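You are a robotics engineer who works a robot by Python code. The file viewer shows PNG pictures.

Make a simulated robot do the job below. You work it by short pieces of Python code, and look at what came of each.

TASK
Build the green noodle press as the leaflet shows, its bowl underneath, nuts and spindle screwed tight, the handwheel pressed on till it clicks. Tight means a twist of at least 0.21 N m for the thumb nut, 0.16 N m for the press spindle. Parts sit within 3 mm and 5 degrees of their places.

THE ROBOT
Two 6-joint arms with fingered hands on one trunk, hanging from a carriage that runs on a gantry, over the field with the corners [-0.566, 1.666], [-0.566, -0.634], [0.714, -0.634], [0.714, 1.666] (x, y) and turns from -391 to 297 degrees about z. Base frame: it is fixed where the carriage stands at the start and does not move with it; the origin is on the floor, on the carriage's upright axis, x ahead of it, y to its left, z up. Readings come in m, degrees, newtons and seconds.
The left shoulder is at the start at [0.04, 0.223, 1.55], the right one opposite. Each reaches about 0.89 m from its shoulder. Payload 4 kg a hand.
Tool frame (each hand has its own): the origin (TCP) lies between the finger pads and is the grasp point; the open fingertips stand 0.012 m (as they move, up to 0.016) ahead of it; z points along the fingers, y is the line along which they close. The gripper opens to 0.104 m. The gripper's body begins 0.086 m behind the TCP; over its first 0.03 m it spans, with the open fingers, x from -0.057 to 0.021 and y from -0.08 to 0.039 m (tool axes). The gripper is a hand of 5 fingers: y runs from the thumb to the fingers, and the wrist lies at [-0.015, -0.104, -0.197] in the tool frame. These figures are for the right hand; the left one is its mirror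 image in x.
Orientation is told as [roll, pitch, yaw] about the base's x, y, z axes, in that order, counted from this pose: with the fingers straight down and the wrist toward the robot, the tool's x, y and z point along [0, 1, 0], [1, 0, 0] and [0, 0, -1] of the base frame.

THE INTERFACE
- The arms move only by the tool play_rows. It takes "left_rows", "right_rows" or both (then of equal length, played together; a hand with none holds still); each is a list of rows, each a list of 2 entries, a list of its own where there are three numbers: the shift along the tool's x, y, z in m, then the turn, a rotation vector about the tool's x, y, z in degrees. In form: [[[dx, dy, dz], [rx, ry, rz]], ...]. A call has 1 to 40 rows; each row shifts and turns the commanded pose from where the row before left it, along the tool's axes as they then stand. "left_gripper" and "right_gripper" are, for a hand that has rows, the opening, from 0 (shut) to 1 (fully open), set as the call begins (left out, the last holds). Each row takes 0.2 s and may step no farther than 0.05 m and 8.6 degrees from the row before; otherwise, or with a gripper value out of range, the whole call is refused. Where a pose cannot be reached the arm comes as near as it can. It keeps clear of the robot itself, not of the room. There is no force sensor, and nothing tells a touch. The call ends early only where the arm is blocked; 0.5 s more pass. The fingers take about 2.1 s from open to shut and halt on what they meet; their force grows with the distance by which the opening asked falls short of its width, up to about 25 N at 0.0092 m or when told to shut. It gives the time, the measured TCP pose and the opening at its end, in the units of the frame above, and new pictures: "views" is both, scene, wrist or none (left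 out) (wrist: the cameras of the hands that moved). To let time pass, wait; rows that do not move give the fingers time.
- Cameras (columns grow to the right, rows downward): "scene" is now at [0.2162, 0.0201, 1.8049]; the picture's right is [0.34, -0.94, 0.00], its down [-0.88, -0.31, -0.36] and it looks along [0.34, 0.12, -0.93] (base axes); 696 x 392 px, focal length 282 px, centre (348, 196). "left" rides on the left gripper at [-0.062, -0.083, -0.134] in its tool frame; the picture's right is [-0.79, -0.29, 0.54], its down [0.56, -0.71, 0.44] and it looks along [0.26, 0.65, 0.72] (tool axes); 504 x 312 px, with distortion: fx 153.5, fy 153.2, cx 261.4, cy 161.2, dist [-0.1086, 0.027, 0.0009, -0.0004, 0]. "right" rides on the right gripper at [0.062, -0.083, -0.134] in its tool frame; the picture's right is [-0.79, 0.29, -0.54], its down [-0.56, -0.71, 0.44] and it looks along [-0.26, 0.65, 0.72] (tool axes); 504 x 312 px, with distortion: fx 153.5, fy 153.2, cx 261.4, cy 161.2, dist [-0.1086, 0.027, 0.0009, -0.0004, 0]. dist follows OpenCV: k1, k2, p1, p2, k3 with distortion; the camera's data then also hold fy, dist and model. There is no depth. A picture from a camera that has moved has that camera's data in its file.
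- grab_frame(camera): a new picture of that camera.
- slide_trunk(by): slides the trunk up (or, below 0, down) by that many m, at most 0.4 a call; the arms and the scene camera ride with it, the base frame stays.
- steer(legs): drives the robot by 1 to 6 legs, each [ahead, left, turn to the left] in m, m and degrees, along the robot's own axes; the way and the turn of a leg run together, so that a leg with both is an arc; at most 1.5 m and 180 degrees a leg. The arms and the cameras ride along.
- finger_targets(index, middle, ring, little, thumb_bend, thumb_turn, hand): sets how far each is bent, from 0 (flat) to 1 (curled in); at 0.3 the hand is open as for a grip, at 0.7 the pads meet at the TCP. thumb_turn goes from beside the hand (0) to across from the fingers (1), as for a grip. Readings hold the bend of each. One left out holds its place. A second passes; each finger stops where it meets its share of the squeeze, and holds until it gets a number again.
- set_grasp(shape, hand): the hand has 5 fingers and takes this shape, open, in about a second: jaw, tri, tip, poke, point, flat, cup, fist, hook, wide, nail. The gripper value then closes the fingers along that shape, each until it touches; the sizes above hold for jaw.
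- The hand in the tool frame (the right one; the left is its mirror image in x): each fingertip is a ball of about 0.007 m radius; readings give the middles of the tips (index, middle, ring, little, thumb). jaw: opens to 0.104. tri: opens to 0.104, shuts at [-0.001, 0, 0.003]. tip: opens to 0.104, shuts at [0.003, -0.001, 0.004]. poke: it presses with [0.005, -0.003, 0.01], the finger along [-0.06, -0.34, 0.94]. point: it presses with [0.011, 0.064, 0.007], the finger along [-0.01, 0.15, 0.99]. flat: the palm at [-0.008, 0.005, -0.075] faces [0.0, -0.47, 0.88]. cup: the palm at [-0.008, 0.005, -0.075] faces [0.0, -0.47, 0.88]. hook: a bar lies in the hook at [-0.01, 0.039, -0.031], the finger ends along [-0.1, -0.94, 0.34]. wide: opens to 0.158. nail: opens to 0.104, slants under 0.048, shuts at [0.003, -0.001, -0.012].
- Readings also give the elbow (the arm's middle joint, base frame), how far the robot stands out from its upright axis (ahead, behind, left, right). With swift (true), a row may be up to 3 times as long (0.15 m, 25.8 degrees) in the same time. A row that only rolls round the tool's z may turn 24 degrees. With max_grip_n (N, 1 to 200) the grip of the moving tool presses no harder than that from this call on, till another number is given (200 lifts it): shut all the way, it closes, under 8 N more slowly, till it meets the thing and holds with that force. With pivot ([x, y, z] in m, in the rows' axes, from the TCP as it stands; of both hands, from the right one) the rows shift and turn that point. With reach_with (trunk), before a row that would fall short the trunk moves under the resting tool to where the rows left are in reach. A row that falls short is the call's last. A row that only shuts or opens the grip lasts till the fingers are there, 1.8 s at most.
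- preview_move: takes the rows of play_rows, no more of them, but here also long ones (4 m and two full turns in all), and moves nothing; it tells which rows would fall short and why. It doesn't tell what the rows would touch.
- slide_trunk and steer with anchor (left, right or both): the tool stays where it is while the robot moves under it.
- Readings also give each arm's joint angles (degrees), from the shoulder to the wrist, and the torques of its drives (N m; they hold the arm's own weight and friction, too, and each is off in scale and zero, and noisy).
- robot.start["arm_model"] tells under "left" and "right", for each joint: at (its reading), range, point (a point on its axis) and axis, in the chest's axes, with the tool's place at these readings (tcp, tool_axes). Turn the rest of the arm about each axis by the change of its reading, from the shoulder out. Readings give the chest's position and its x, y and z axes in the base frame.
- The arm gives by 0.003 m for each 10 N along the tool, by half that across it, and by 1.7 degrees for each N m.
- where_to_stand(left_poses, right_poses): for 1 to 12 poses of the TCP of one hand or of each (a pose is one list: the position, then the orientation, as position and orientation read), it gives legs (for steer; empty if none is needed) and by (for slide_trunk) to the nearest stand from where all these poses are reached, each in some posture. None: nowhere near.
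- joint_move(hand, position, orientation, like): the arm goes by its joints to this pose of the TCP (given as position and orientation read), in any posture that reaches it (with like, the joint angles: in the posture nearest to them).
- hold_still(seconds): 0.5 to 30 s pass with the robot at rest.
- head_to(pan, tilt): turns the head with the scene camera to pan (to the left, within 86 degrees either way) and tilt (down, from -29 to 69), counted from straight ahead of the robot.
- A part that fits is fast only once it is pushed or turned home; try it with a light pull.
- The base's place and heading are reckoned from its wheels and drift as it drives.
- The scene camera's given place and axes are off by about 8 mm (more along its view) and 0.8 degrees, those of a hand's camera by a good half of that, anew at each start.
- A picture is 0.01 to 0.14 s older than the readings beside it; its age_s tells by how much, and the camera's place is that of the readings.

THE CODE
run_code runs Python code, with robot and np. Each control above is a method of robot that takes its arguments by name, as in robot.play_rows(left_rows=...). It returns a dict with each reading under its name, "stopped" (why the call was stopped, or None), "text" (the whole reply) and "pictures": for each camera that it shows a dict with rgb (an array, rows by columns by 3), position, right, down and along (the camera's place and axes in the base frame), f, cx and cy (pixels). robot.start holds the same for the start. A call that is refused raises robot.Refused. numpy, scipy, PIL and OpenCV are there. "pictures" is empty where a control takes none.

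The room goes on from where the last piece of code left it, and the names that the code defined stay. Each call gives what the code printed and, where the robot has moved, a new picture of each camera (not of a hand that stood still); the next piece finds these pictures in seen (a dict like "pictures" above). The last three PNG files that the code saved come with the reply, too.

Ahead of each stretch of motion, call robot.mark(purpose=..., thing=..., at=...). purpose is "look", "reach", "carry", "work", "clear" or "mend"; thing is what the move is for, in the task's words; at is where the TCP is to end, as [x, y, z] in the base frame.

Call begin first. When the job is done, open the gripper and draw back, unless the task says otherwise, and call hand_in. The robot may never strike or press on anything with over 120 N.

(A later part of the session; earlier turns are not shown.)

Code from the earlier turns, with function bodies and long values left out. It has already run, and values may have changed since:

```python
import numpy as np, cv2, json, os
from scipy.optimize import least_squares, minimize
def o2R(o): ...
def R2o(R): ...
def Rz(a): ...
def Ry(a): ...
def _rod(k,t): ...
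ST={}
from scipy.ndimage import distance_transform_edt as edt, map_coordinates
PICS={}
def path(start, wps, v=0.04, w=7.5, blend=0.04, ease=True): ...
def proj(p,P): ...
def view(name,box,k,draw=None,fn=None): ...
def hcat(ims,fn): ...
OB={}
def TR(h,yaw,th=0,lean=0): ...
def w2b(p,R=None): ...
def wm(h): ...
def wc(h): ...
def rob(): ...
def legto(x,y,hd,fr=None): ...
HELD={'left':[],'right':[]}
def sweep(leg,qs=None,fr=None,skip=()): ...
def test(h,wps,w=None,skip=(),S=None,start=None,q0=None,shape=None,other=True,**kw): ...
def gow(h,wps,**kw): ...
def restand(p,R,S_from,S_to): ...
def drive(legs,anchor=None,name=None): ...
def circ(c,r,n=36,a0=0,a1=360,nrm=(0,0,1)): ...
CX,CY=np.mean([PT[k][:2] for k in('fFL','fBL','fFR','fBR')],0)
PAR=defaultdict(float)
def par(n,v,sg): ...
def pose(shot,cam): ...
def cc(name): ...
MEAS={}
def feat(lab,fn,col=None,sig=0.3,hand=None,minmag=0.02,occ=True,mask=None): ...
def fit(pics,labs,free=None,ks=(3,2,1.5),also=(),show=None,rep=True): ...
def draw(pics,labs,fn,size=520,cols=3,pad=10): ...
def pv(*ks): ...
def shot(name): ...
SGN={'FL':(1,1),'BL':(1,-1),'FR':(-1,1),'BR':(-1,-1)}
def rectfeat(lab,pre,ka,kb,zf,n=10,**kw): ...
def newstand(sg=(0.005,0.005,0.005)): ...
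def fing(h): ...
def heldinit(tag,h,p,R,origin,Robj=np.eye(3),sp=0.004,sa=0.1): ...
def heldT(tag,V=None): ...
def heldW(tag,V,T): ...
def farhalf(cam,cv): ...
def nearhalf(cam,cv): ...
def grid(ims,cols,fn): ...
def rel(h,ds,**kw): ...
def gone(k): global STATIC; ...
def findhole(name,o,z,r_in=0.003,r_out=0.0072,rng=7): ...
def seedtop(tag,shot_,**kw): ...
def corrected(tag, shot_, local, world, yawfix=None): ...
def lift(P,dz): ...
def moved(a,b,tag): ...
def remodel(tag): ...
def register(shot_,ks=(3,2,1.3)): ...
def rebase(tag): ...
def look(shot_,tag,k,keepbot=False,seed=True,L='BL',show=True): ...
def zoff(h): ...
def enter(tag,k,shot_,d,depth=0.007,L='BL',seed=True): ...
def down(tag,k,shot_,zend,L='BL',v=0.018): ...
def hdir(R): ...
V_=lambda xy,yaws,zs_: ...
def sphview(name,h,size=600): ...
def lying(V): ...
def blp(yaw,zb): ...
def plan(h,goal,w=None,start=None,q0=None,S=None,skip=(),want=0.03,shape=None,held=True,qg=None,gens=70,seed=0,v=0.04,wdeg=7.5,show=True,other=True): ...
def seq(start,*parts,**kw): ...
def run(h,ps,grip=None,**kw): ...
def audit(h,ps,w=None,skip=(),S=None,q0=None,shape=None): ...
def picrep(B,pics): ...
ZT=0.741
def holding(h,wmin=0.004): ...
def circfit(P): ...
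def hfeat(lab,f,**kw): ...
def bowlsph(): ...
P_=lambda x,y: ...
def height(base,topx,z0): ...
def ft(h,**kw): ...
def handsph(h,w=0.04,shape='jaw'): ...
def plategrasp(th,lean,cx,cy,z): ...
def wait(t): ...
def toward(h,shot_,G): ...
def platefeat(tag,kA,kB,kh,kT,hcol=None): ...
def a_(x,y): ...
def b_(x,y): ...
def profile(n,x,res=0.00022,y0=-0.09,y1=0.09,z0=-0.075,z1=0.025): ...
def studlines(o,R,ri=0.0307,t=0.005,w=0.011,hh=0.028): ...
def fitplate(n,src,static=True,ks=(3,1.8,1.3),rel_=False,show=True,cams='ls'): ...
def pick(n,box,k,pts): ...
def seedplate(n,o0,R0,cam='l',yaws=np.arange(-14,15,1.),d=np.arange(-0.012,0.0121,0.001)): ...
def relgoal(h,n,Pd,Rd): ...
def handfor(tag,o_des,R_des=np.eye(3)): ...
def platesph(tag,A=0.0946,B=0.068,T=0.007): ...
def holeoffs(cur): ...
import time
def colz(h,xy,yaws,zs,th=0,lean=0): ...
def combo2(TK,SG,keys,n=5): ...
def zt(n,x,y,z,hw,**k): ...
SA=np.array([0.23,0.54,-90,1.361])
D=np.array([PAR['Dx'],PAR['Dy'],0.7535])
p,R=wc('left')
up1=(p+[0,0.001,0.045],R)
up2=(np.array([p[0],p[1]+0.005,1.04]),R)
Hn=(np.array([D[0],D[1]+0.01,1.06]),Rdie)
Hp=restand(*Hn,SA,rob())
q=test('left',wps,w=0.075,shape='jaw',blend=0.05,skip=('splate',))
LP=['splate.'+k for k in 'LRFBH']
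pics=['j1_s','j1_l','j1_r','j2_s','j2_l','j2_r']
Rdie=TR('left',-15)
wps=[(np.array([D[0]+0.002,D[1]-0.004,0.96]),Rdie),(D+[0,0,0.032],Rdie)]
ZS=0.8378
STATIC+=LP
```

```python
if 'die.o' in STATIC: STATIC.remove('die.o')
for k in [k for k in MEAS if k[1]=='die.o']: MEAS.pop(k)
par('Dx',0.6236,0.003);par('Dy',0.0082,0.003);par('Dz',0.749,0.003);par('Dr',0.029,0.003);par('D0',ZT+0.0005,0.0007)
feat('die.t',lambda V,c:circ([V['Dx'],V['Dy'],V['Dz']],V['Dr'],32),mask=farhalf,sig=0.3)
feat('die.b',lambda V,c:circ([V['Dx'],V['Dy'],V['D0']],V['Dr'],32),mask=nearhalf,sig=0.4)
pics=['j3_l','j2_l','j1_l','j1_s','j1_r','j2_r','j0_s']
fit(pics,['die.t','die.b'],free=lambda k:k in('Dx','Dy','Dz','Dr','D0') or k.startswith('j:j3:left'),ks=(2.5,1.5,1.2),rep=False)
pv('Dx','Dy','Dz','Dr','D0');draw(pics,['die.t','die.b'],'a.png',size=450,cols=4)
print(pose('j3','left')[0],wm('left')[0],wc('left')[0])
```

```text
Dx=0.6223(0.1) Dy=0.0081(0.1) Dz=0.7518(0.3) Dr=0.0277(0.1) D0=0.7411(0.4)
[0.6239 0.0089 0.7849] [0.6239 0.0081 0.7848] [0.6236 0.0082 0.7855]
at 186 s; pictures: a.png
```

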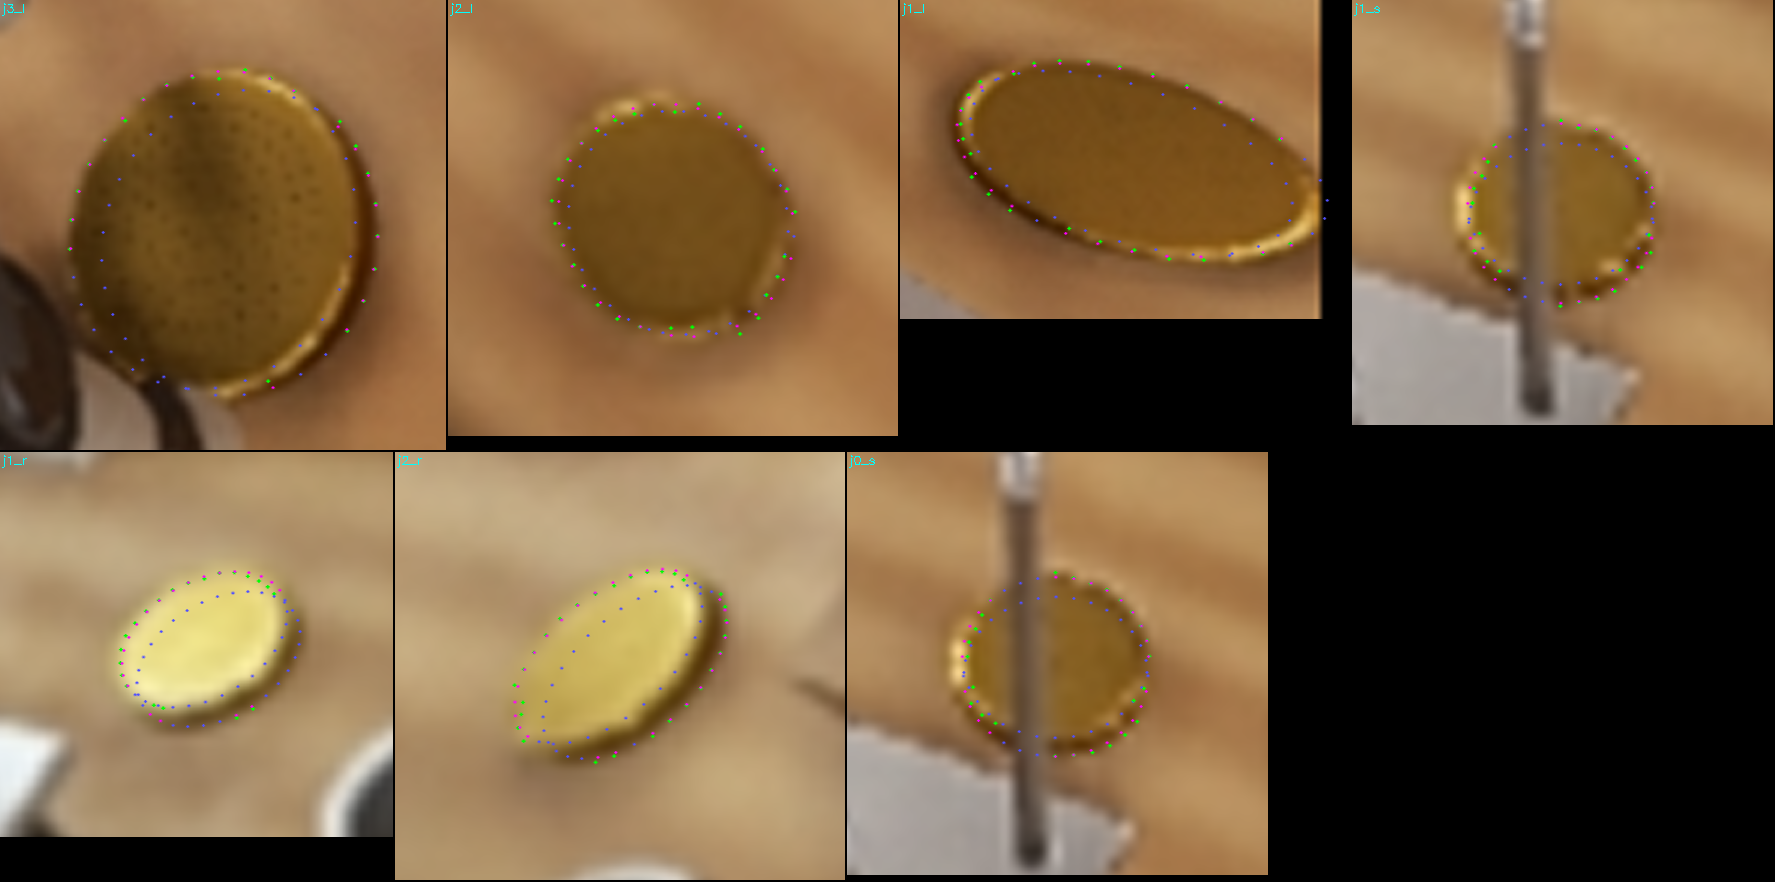

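```python
def topc(n,c,z,hw,cs,px_=600,gam=0.8,gain=300):
    cam=cc(n);g=np.linspace(-hw,hw,px_);U,Vv=np.meshgrid(g,g);X=np.stack([c[0]-U.ravel(),c[1]+Vv.ravel(),np.full(U.size,z)],1)
    uv=proj(cam,X).astype(np.float32).reshape(px_,px_,2);t=cv2.remap(cam['rgb'],uv[...,0],uv[...,1],cv2.INTER_CUBIC);t=np.clip((t/255.)**gam*gain,0,255).astype(np.uint8)
    for (r_,zz,col) in cs:
        Pp=circ([c[0],c[1],zz],r_,60)[0];o=cam['position'];Pp=o+(Pp-o)*((z-o[2])/(Pp[:,2]-o[2]))[:,None]
        for q in Pp: cv2.circle(t,(int(((c[0]-q[0])/hw+1)/2*px_*16),int(((q[1]-c[1])/hw+1)/2*px_*16)),16,col,-1,cv2.LINE_AA,4)
    cv2.putText(t,n,(4,16),0,0.55,(0,255,255),1);return t
cs=[(0.0275,0.7505,(255,0,255)),(0.0294,0.7487,(0,255,0)),(0.0294,0.741,(0,200,255))]
grid([topc(n,(0.6232,0.0083),0.7505,0.042,cs) for n in ('j3_l','j2_l','j1_l','j1_s','j1_r','j2_r')],3,'a.png')
```

```text
at 186 s; pictures: a.png
```

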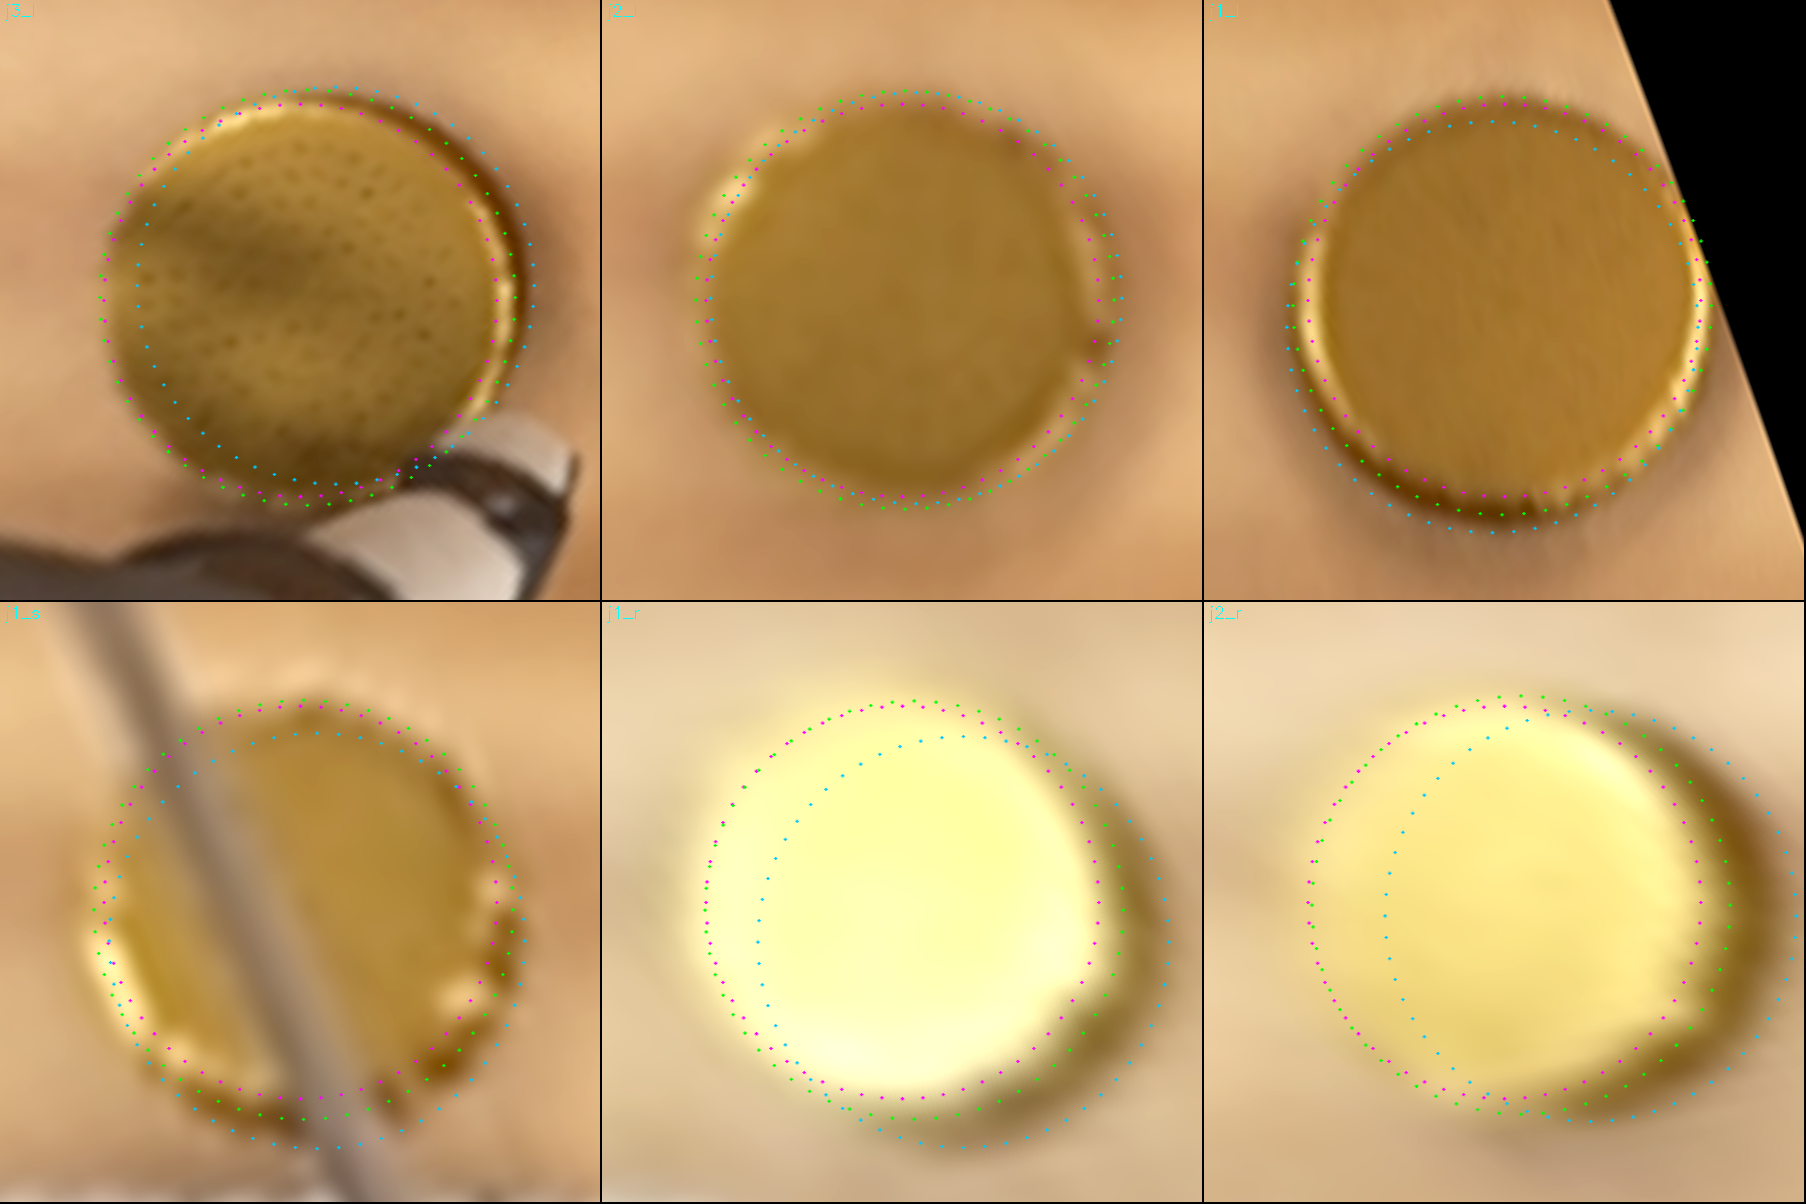

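```python
Dc=np.array([0.6232,0.0083,0.7513]);Rdie=TR('left',-15,0,0)
G=relgoal('left','j3',Dc-Rdie@np.array([0.0008,0.0003,0]),Rdie);print(G[0],R2o(G[1]))
robot.mark(purpose='reach',thing='brass die',at=[float(v) for v in w2b(G[0])])
ps=path(wc('left'),[lift(G,0.005)],v=0.014)+path(lift(G,0.005),[G],v=0.003,ease=False)
run('left',ps,max_grip_n=20)
shot('j4');print(ST['left_joint torques'],PICS['j3_l']['st']['left_joint torques'],ST['left_fingertips'])
fit(['j4_l'],STATIC,free=lambda k:k.startswith('j:j4'),ks=(2.5,1.5));print(pose('j4','left')[0])
grid([topc('j4_l',(0.6232,0.0083),0.7505,0.06,cs,px_=800),view('j4_l',(210,140,310,240),8)],2,'a.png')
```

```text
[0.6223 0.007  0.7519] [  0.02    -0.0427 -14.8193]
left t 187.1 p [0.6217 0.0069 0.7527] o [ -0.1   0.1 -15.1] w 0.0722 | off mm [-1.8  0.   0.8] deg [-0.08  0.17 -0.24]
[16.98, 1.71, -0.5, 6.48, -1.4, 0.0, -0.02] [16.39, 2.71, -0.48, 6.57, -1.44, 0.11, -0.01] [[-0.0086, 0.0433, 0.0035], [0.01, 0.0436, 0.0036], [0.0306, 0.046, 0.0017], [0.0542, 0.0575, -0.02], [0.0023, -0.043, 0.0032]]
j4_l 42 med 0.38 jit [ 0.2 -0.2  0.1] [-0.   -0.09 -0.02]
[0.6206 0.0077 0.7524]
at 187 s; pictures: scene, left, a.png
```

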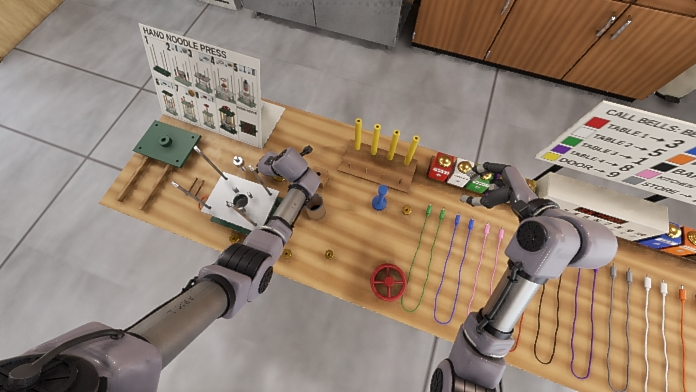

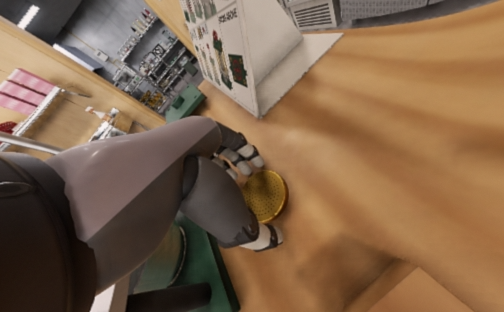

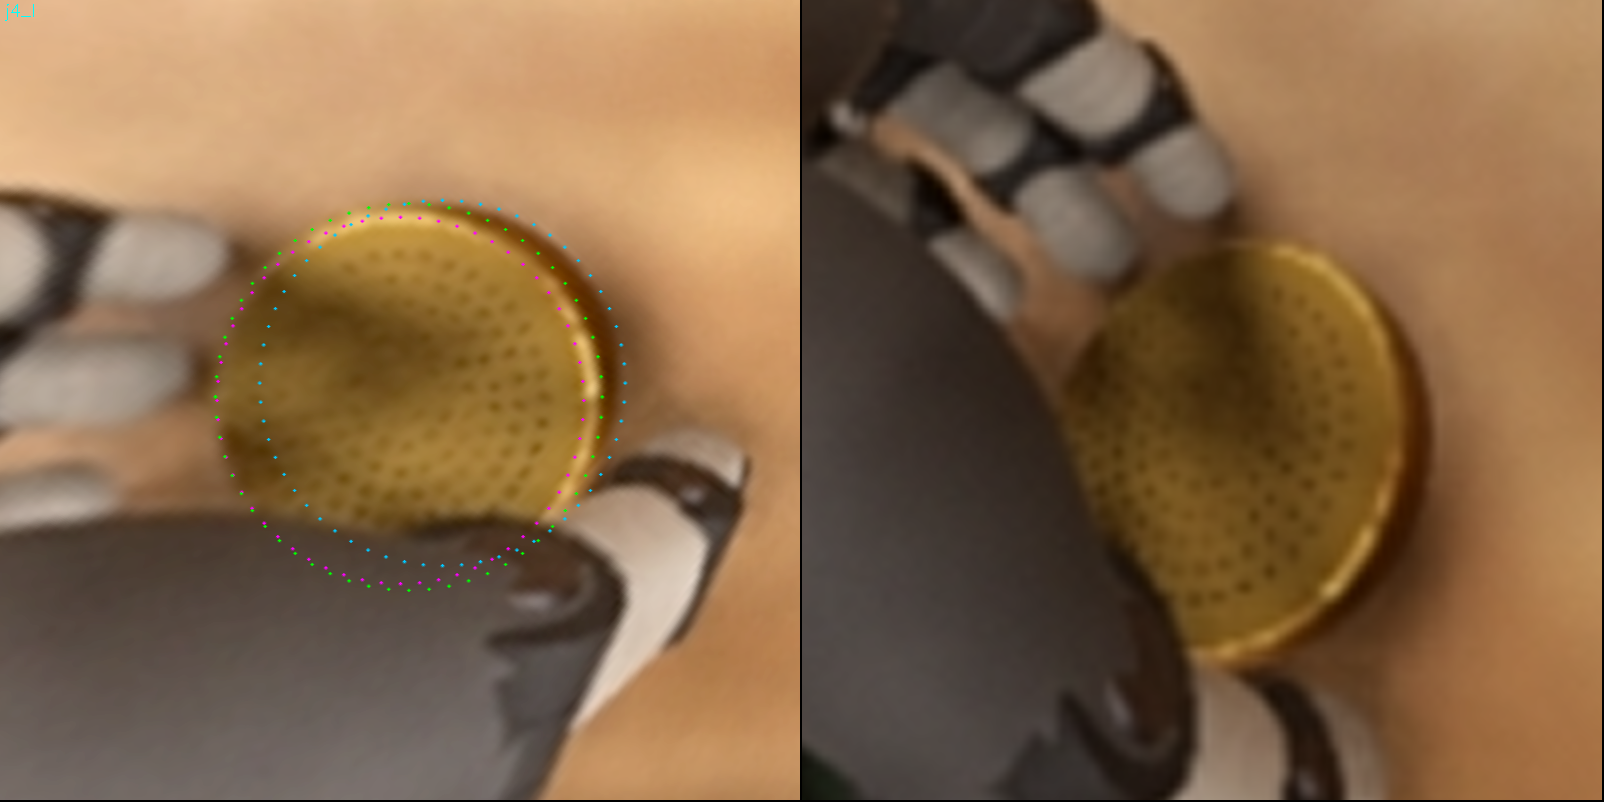

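```python
rel('left',[[0.0015,0,-0.0018]],v=0.004)
print(ST['left_joint torques'],ST['left_fingertips'])
ft('left',index=0.58,middle=0.58,thumb_bend=0.58)
print(ST['left_position'],ST['left_joint torques'])
shot('j5')
robot.mark(purpose='carry',thing='brass die',at=[float(v) for v in w2b(np.array([CX,CY,ZS+0.011]))])
rel('left',[[0,0,0.016]],v=0.008)
shot('j6');print(ST['left_fingertips'],ST['left_bend'])
hcat([view(n,(210,140,310,240),6) for n in('j4_l','j5_l','j6_l')],'a.png')
```

```text
left t 187.8 p [0.6238 0.0065 0.7511] o [  0.   -0.1 -15.2] w 0.0719 | off mm [-1.2 -0.4  1. ] deg [-0.03 -0.05 -0.34]
[14.75, 2.6, -0.57, 5.59, -0.96, -0.22, -0.1] [[-0.0086, 0.0433, 0.0035], [0.01, 0.0439, 0.0037], [0.0306, 0.046, 0.0017], [0.0542, 0.0575, -0.02], [0.0023, -0.043, 0.0032]]
[0.48, 0.47, 0.4, 0.26, 0.46, 1.0] [[-9.0, 34.9, 5.3], [9.5, 35.6, 5.6], [30.6, 46.0, 1.7], [54.2, 57.5, -20.0], [0.9, -28.7, 3.7]] 0.0496 None
[0.6245, 0.0062, 0.7537] [13.95, 1.78, -0.54, 5.09, -0.7, 0.05, -0.08]
left t 190.0 p [0.6221 0.0085 0.7673] o [ -0.2   0.1 -15.1] w 0.0496 | off mm [-2.9  1.6  1.2] deg [-0.18  0.19 -0.24]
[[-0.009, 0.0349, 0.0053], [0.0108, 0.0374, 0.0045], [0.0306, 0.046, 0.0017], [0.0542, 0.0575, -0.02], [0.0009, -0.0287, 0.0037]] [0.48, 0.47, 0.4, 0.26, 0.54, 1.0]
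at 190 s; pictures: scene, left, a.png
```

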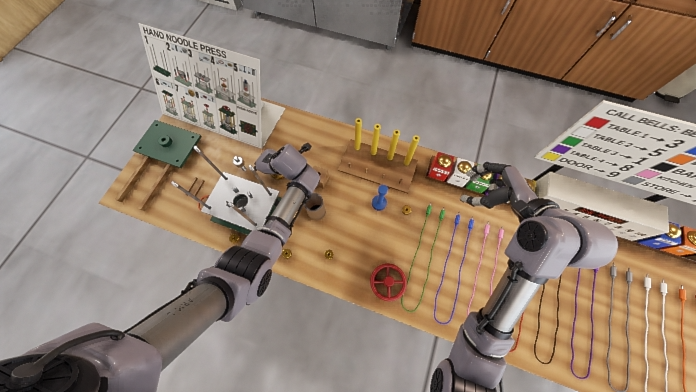

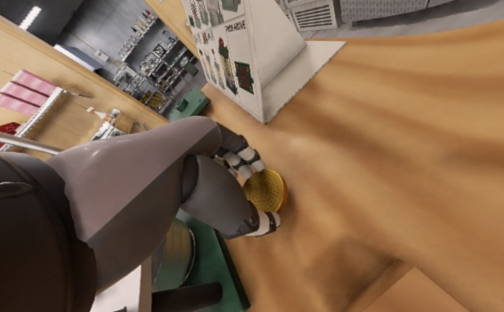

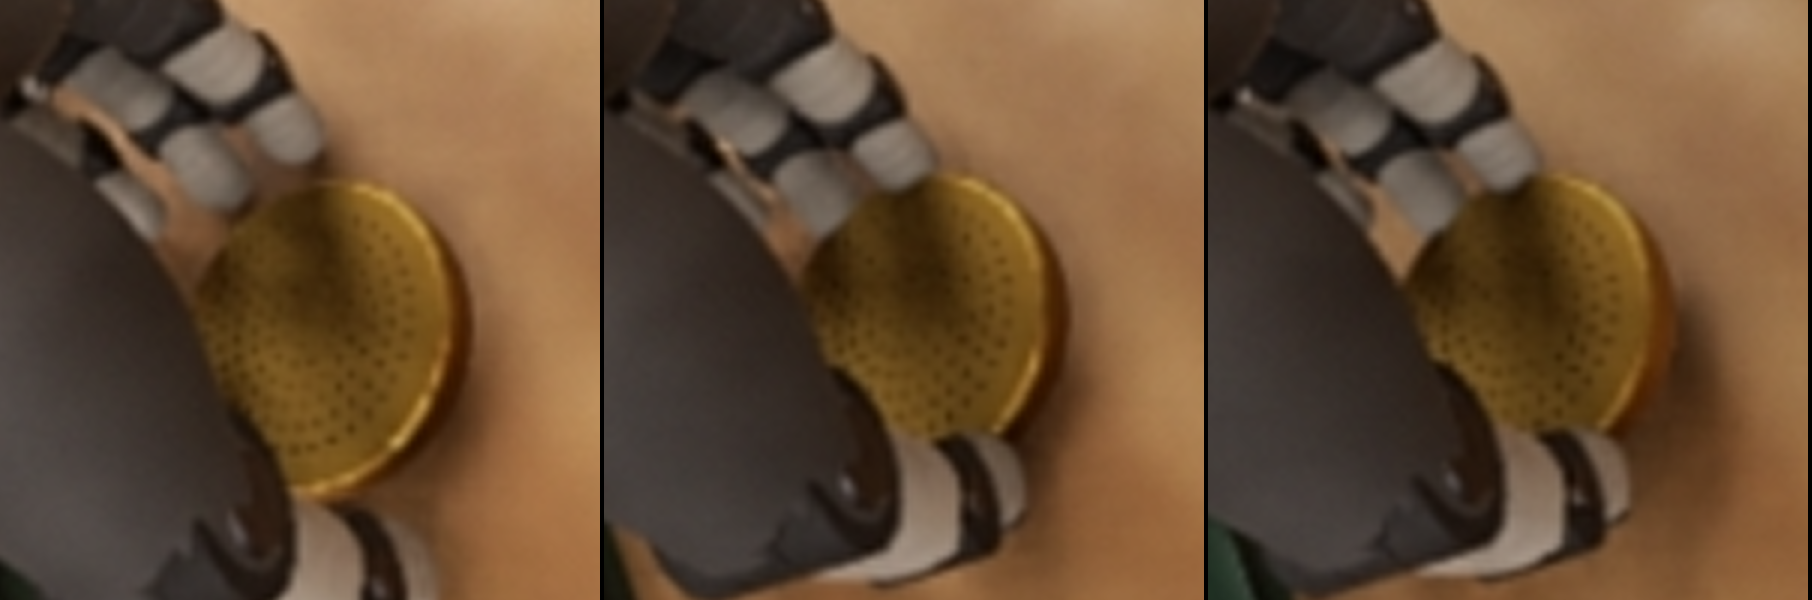

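```python
def shiftin(a,b,box,mask=None):
    A=cv2.GaussianBlur(PICS[a]['rgb'].astype(np.float32).mean(2),(0,0),0.6);B_=cv2.GaussianBlur(PICS[b]['rgb'].astype(np.float32).mean(2),(0,0),0.6)
    A=A-cv2.GaussianBlur(A,(0,0),2.5);B_=B_-cv2.GaussianBlur(B_,(0,0),2.5)
    yy,xx=np.mgrid[box[1]:box[3],box[0]:box[2]].astype(float)
    f=lambda x:(map_coordinates(B_,[yy+x[1],xx+x[0]],order=3)*x[2]-A[box[1]:box[3],box[0]:box[2]]).ravel()
    return least_squares(f,[0,0,1.]).x.round(2)
print(shiftin('j5_l','j6_l',(268,178,286,208)),shiftin('j5_l','j6_l',(255,168,280,185)),shiftin('j5_l','j6_l',(250,185,275,208)))
# die in the hand, from j5 (on the table)
fit(['j5_l'],STATIC,free=lambda k:k.startswith('j:j5'),ks=(2.5,1.5));fit(['j6_l'],STATIC,free=lambda k:k.startswith('j:j6'),ks=(2.5,1.5))
P5,R5=pose('j5','left');print(P5,pose('j6','left')[0])
c5=np.array([0.6232,0.0083,0])+R5@np.array([0,0.002,0]);print(c5)
grid([topc('j5_l',c5[:2],0.7505,0.05,cs,px_=800),topc('j6_l',(c5+pose('j6','left')[0]-P5)[:2],0.7505+(pose('j6','left')[0]-P5)[2],0.05,[(r_,z_+(pose('j6','left')[0]-P5)[2],c_) for r_,z_,c_ in cs],px_=800)],2,'a.png')
for n in('j5','j6'):
    print([(R5@np.array(t)+P5-[c5[0],c5[1],ZT]).round(4)*1000 for t in PICS[n+'_l']['st']['left_fingertips']])
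```

```text
[ 0.16 -0.3   1.33] [ 0.41 -0.07  0.91] [ 0.4  -0.39  0.97]
j5_l 43 med 0.28 jit [ 0.  -0.1  0.1] [ 0.01 -0.04 -0.04]
j6_l 42 med 0.20 jit [ 0.2 -0.2  0.6] [-0.01 -0.01 -0.02]
[0.6225 0.0067 0.7531] [0.6214 0.0079 0.7673]
[0.6251 0.0078 0.    ]
[array([ 28.7, -18.9,   6.8]), array([34.3, -1.3,  6.5]), array([49.8, 16.4, 10.4]), array([67.1, 36.2, 32.1]), array([-30. ,   7.3,   8.3])]
[array([ 28.7, -18.9,   6.8]), array([36.3, -0.5,  7.6]), array([49.8, 16.4, 10.4]), array([67.1, 36.2, 32.1]), array([-30. ,   7.3,   8.3])]
at 190 s; pictures: a.png
```

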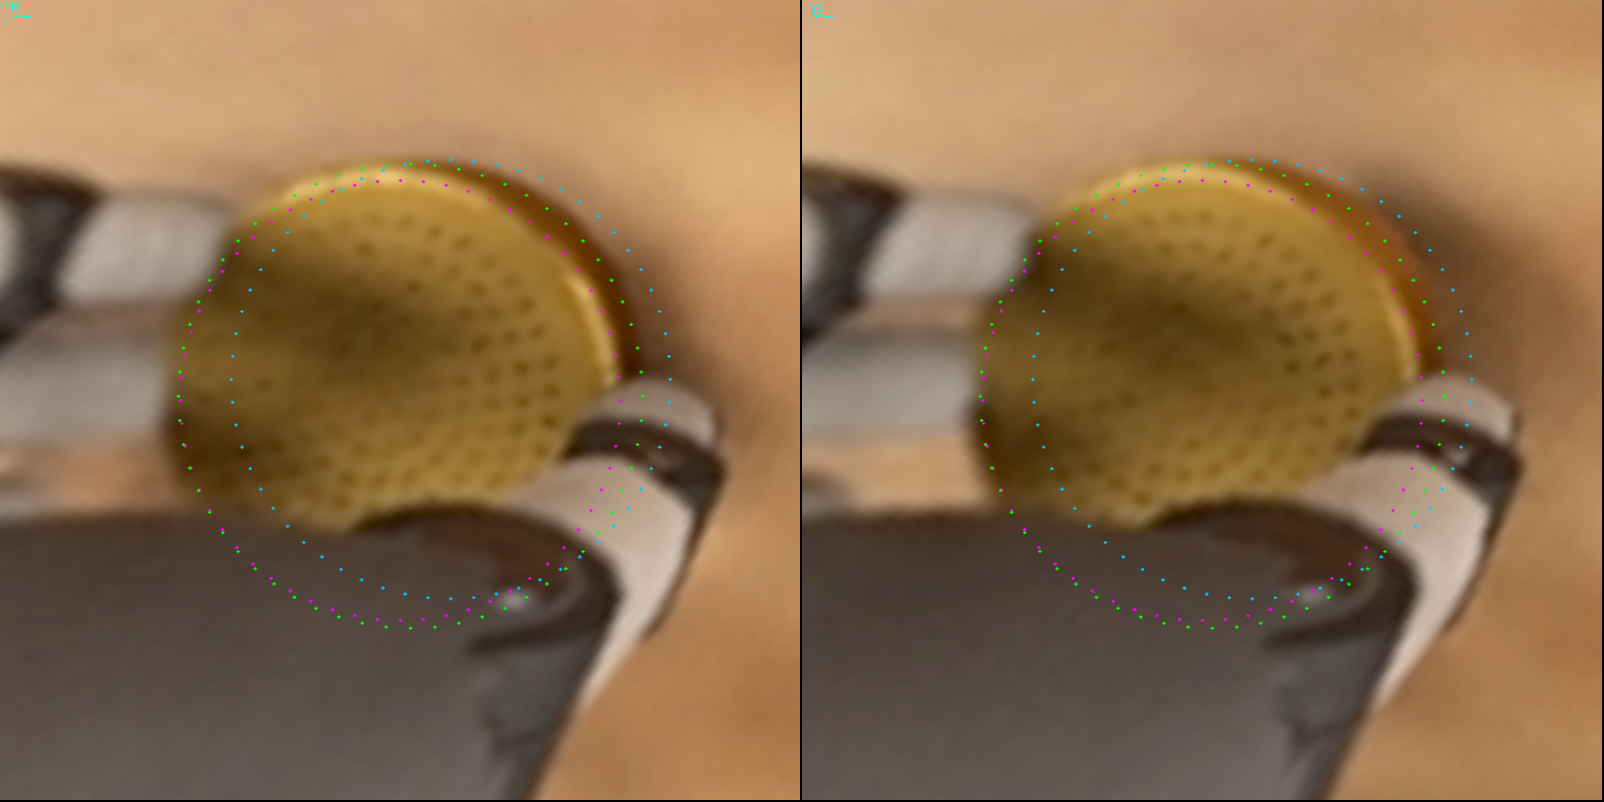

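```python
gone('die')
heldinit('HD','left',P5,R5,[0.6269,0.0076,0.7501]);t,Ro=heldT('HD');print(t*1000)
HELD['left']=[(t+Ro@np.array([0.024*np.cos(a_),0.024*np.sin(a_),-0.005]),0.0055) for a_ in np.linspace(0,2*np.pi,12,endpoint=False)]
UC=np.array([PAR['ux'],PAR['uy'],0])
def levelR(tag,yaw,h='left'):
    # hand orientation with the held part's z upright and the tool's yaw as given
    t,Ro=heldT(tag);R0=o2R([0,0,yaw]);z=R0@Ro[:,2];ax=np.cross(z,[0,0,1.]);s_=np.linalg.norm(ax)
    return (_rod(ax/s_,np.arcsin(s_)) if s_>1e-9 else np.eye(3))@R0
def goalfor(tag,o_des,yaw):
    R_=levelR(tag,yaw);return np.array(o_des)-R_@heldT(tag)[0],R_
Gh=goalfor('HD',UC+[0,0,ZS+0.0095+0.027+0.008],-90);print(Gh[0],R2o(Gh[1]))
t0=time.time();ps=plan('left',Gh,w=0.055,shape='jaw',want=0.025,gens=90,v=0.035);print(time.time()-t0)
audit('left',ps,w=0.055,shape='jaw')
for p_,R_ in ps[::2]: print(p_.round(3),R2o(R_).round(0))
```

```text
[2.0329 3.9639 2.9724]
[0.6561 0.1689 0.8853] [ -0.0909  -0.104  -89.9999]
left plan rows 13 len 0.31 (direct 0.20) minclear 0.009 lack 0.001 margin 24 q5 -49 q [-26.  43. 117.  24. -49.  23.]
39.21291470527649
left rows 13 err 0.0000 margin 24 jump 14 q5 -49 [-26.  43. 117.  24. -49.  23.] [(0.0087, 'studBL', 'held'), (0.0087, 'studBR', 'held'), (0.0087, 'studFL', 'held')]
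[0.623 0.004 0.782] [  2.   0. -17.]
[0.625 0.007 0.848] [  9.   6. -27.]
[0.637 0.035 0.893] [  8.  11. -40.]
[0.647 0.071 0.917] [  5.  10. -55.]
[0.645 0.107 0.926] [  2.   7. -69.]
[0.637 0.145 0.915] [ -0.   4. -83.]
[0.656 0.169 0.885] [ -0.  -0. -90.]
at 190 s; pictures: none, as the robot has not moved
```

```python
audit('left',ps,w=0.055,shape='jaw',skip=('studBL','studBR','studFL','studFR','table'))
robot.mark(purpose='carry',thing='brass die',at=[float(v) for v in w2b(Gh[0])])
run('left',ps[:2])
shot('j7');print(ST['left_fingertips'],ST['left_bend'])
for a_ in('j5_l','j6_l'): print(shiftin(a_,'j7_l',(268,178,286,208)),shiftin(a_,'j7_l',(255,168,280,185)),shiftin(a_,'j7_l',(250,185,275,208)))
hcat([view(n,(225,150,305,230),7.5) for n in('j5_l','j6_l','j7_l')],'a.png')
```

```text
left rows 13 err 0.0000 margin 24 jump 14 q5 -49 [-26.  43. 117.  24. -49.  23.] [(0.0133, 'rodFR', 'cam'), (0.0155, 'rodBL', 'f3'), (0.0181, 'rodFL', 'palm')]
left t 190.9 p [0.6221 0.0017 0.8146] o [  6.6   2.8 -22.2] w 0.0496 | off mm [-1.5  0.4 -0.9] deg [ 0.05  0.28 -0.39]
[[-0.009, 0.0349, 0.0053], [0.0108, 0.0374, 0.0045], [0.0306, 0.046, 0.0017], [0.0542, 0.0575, -0.02], [0.0009, -0.0287, 0.0037]] [0.48, 0.47, 0.4, 0.26, 0.54, 1.0]
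[0.09 0.2  0.61] [0.26 0.32 0.29] [ 0.42 -0.48  0.34]
[-0.07  0.38  0.37] [-0.06  0.3   0.32] [ 0.09 -0.14  0.38]
at 191 s; pictures: scene, left, a.png
```

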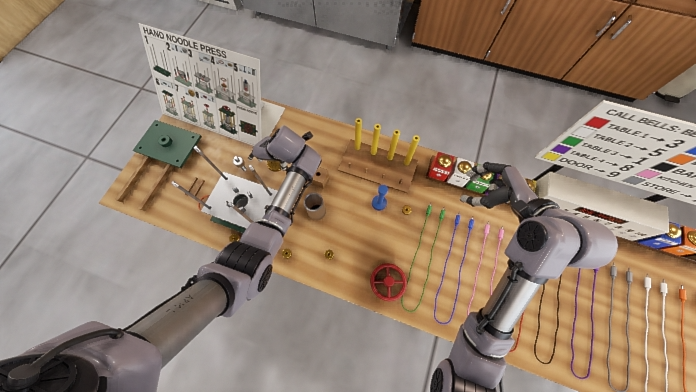

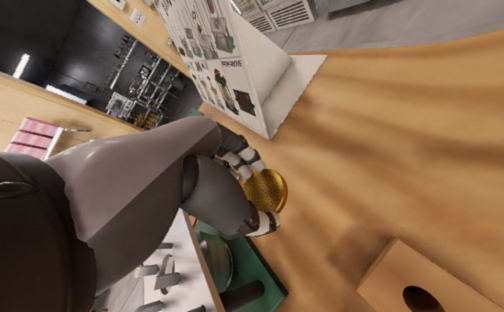

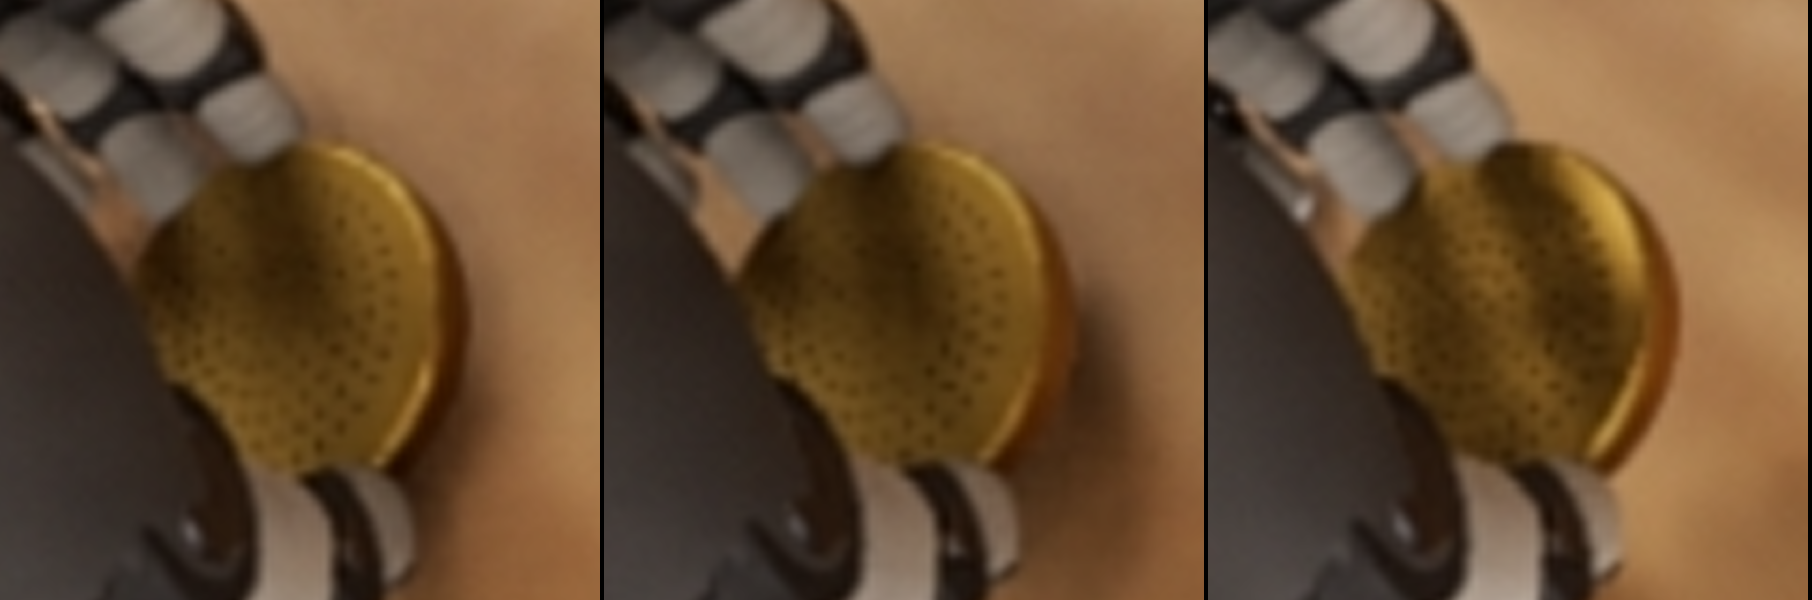

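```python
ps2=path(wc('left'),ps[2:],v=0.022,w=5,blend=0.01)
audit('left',ps2,w=0.055,shape='jaw',skip=('studBL','studBR','studFL','studFR','table'))
run('left',ps2)
shot('j8');print(ST['left_fingertips'],ST['left_bend'])
fit(['j8_l','j8_s','j8_r'],STATIC,free=lambda k:k.startswith('j:j8'),ks=(2.5,1.5))
def dieview(n,cams='l'):
    o_,R_=heldW('HD',PAR,pose(n,'left'));print('die top centre',o_,'off',((o_-UC)[:2]*1000).round(1),'bottom over plate',(o_[2]-0.0093-ZS).round(4))
    ims=[]
    for c_ in cams:
        cam=cc(n+'_'+c_);Xs=[(circ(o_,0.0273,50,nrm=R_[:,2])[0],(255,0,255)),(circ(o_-R_[:,2]*0.0018,0.029,50,nrm=R_[:,2])[0],(0,255,0)),(circ(o_-R_[:,2]*0.008,0.029,50,nrm=R_[:,2])[0],(0,200,255)),(studlines(UC+[0,0,ZS],np.eye(3),hh=0.027),(255,255,0)),(circ(UC+[0,0,ZS],PAR['tH'],40)[0],(255,0,0))]
        uv=proj(cam,np.vstack([x for x,_ in Xs]));lo=uv.min(0)-6;k=800/(uv.max(0)+6-lo).max()
        t=cv2.warpAffine(cam['rgb'],np.array([[1/k,0,lo[0]],[0,1/k,lo[1]]]),(800,800),flags=cv2.INTER_CUBIC|cv2.WARP_INVERSE_MAP);t=np.clip((t/255.)**0.8*290,0,255).astype(np.uint8)
        for X,col in Xs:
            for q in (proj(cam,X)-lo)*k: cv2.circle(t,tuple(int(z) for z in np.round(q*16)),16,col,-1,cv2.LINE_AA,4)
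        ims.append(t)
    grid(ims,len(ims),'a.png')
dieview('j8','ls')
```

```text
left rows 17 err 0.0000 margin 25 jump 9 q5 -49 [-26.  43. 117.  24. -49.  23.] [(0.0131, 'rodFR', 'cam'), (0.0155, 'rodBL', 'f3'), (0.0181, 'rodFL', 'palm')]
left t 194.5 p [0.6569 0.1686 0.8863] o [  0.   0. -90.] w 0.0491 | off mm [-0.5 -0.2  1. ] deg [ 0.1  -0.09  0.04]
[[-0.009, 0.0349, 0.0053], [0.0108, 0.0374, 0.0045], [0.0306, 0.046, 0.0017], [0.0542, 0.0575, -0.02], [-0.0002, -0.028, 0.0035]] [0.48, 0.47, 0.4, 0.26, 0.54, 1.0]
j8_l 129 med 0.26 jit [1.  0.2 0.9] [ 0.01  0.   -0.06]
j8_s 285 med 0.12 jit [0.  0.3 0.7] [ 0.01 -0.04 -0.03]
j8_r 231 med 0.17 jit [ 0.5 -0.6  1.6] [ 0.04 -0.01  0.05]
die top centre [0.6588 0.1656 0.884 ] off [0.7 0.7] bottom over plate 0.0369
at 195 s; pictures: scene, left, a.png
```

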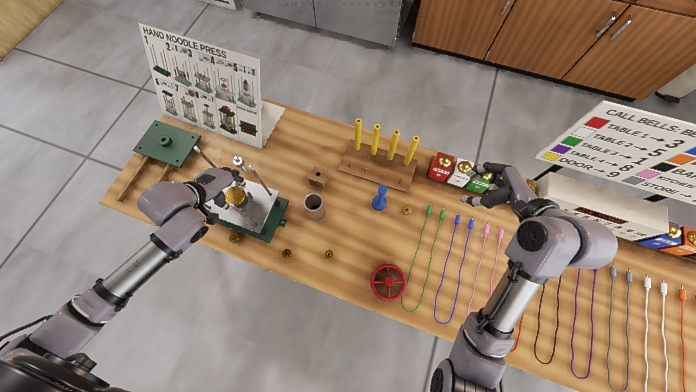

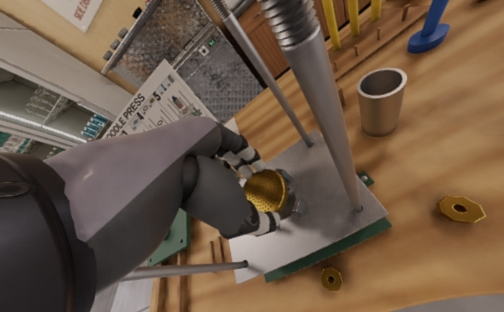

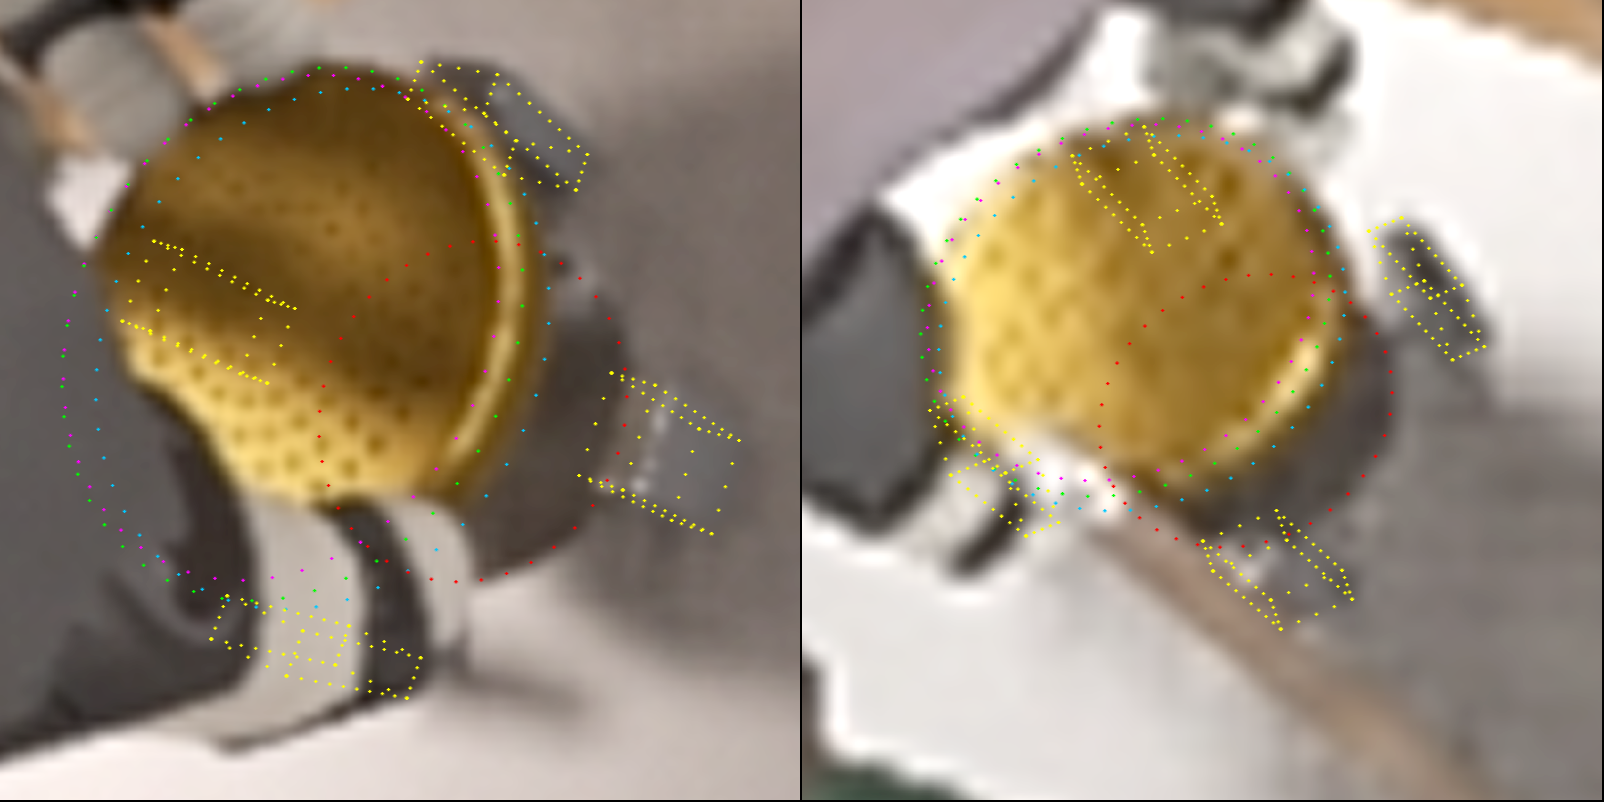

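```python
robot.mark(purpose='carry',thing='brass die',at=[float(v) for v in w2b(wc('left')[0]+[0,0,-0.036])])
rel('left',[[-0.0005,-0.0005,-0.005],[-0.0005,-0.0005,-0.0355]],v=0.006,blend=0.002)
shot('j9');print(ST['left_fingertips'],ST['left_bend'],ST['left_joint torques'],PICS['j8_l']['st']['left_joint torques'])
fit(['j9_l','j9_s','j9_r'],STATIC,free=lambda k:k.startswith('j:j9'),ks=(2.5,1.5))
dieview('j9','ls')
```

```text
left t 196.4 p [0.6548 0.168  0.8519] o [  0.    0.  -89.9] w 0.049 | off mm [-2.1 -0.3  2.1] deg [ 0.1  -0.09  0.14]
[[-0.009, 0.0349, 0.0053], [0.0108, 0.0374, 0.0045], [0.0306, 0.046, 0.0017], [0.0542, 0.0575, -0.02], [0.0004, -0.0291, 0.0041]] [0.48, 0.47, 0.4, 0.26, 0.54, 1.0] [4.48, 10.0, -0.55, 5.76, -1.17, 0.91, -0.07] [5.02, 10.32, -0.44, 6.25, -1.35, 0.96, -0.01]
j9_l 102 med 0.36 jit [2.1 0.5 0.5] [-0.02 -0.04 -0.01]
j9_s 283 med 0.11 jit [-0.1  0.4  0.7] [ 0.01 -0.03 -0.01]
j9_r 229 med 0.19 jit [ 0.4 -0.4  1.2] [-0.05 -0.01  0.06]
die top centre [0.6577 0.1648 0.8492] off [-0.5 -0.1] bottom over plate 0.0021
at 196 s; pictures: scene, left, a.png
```

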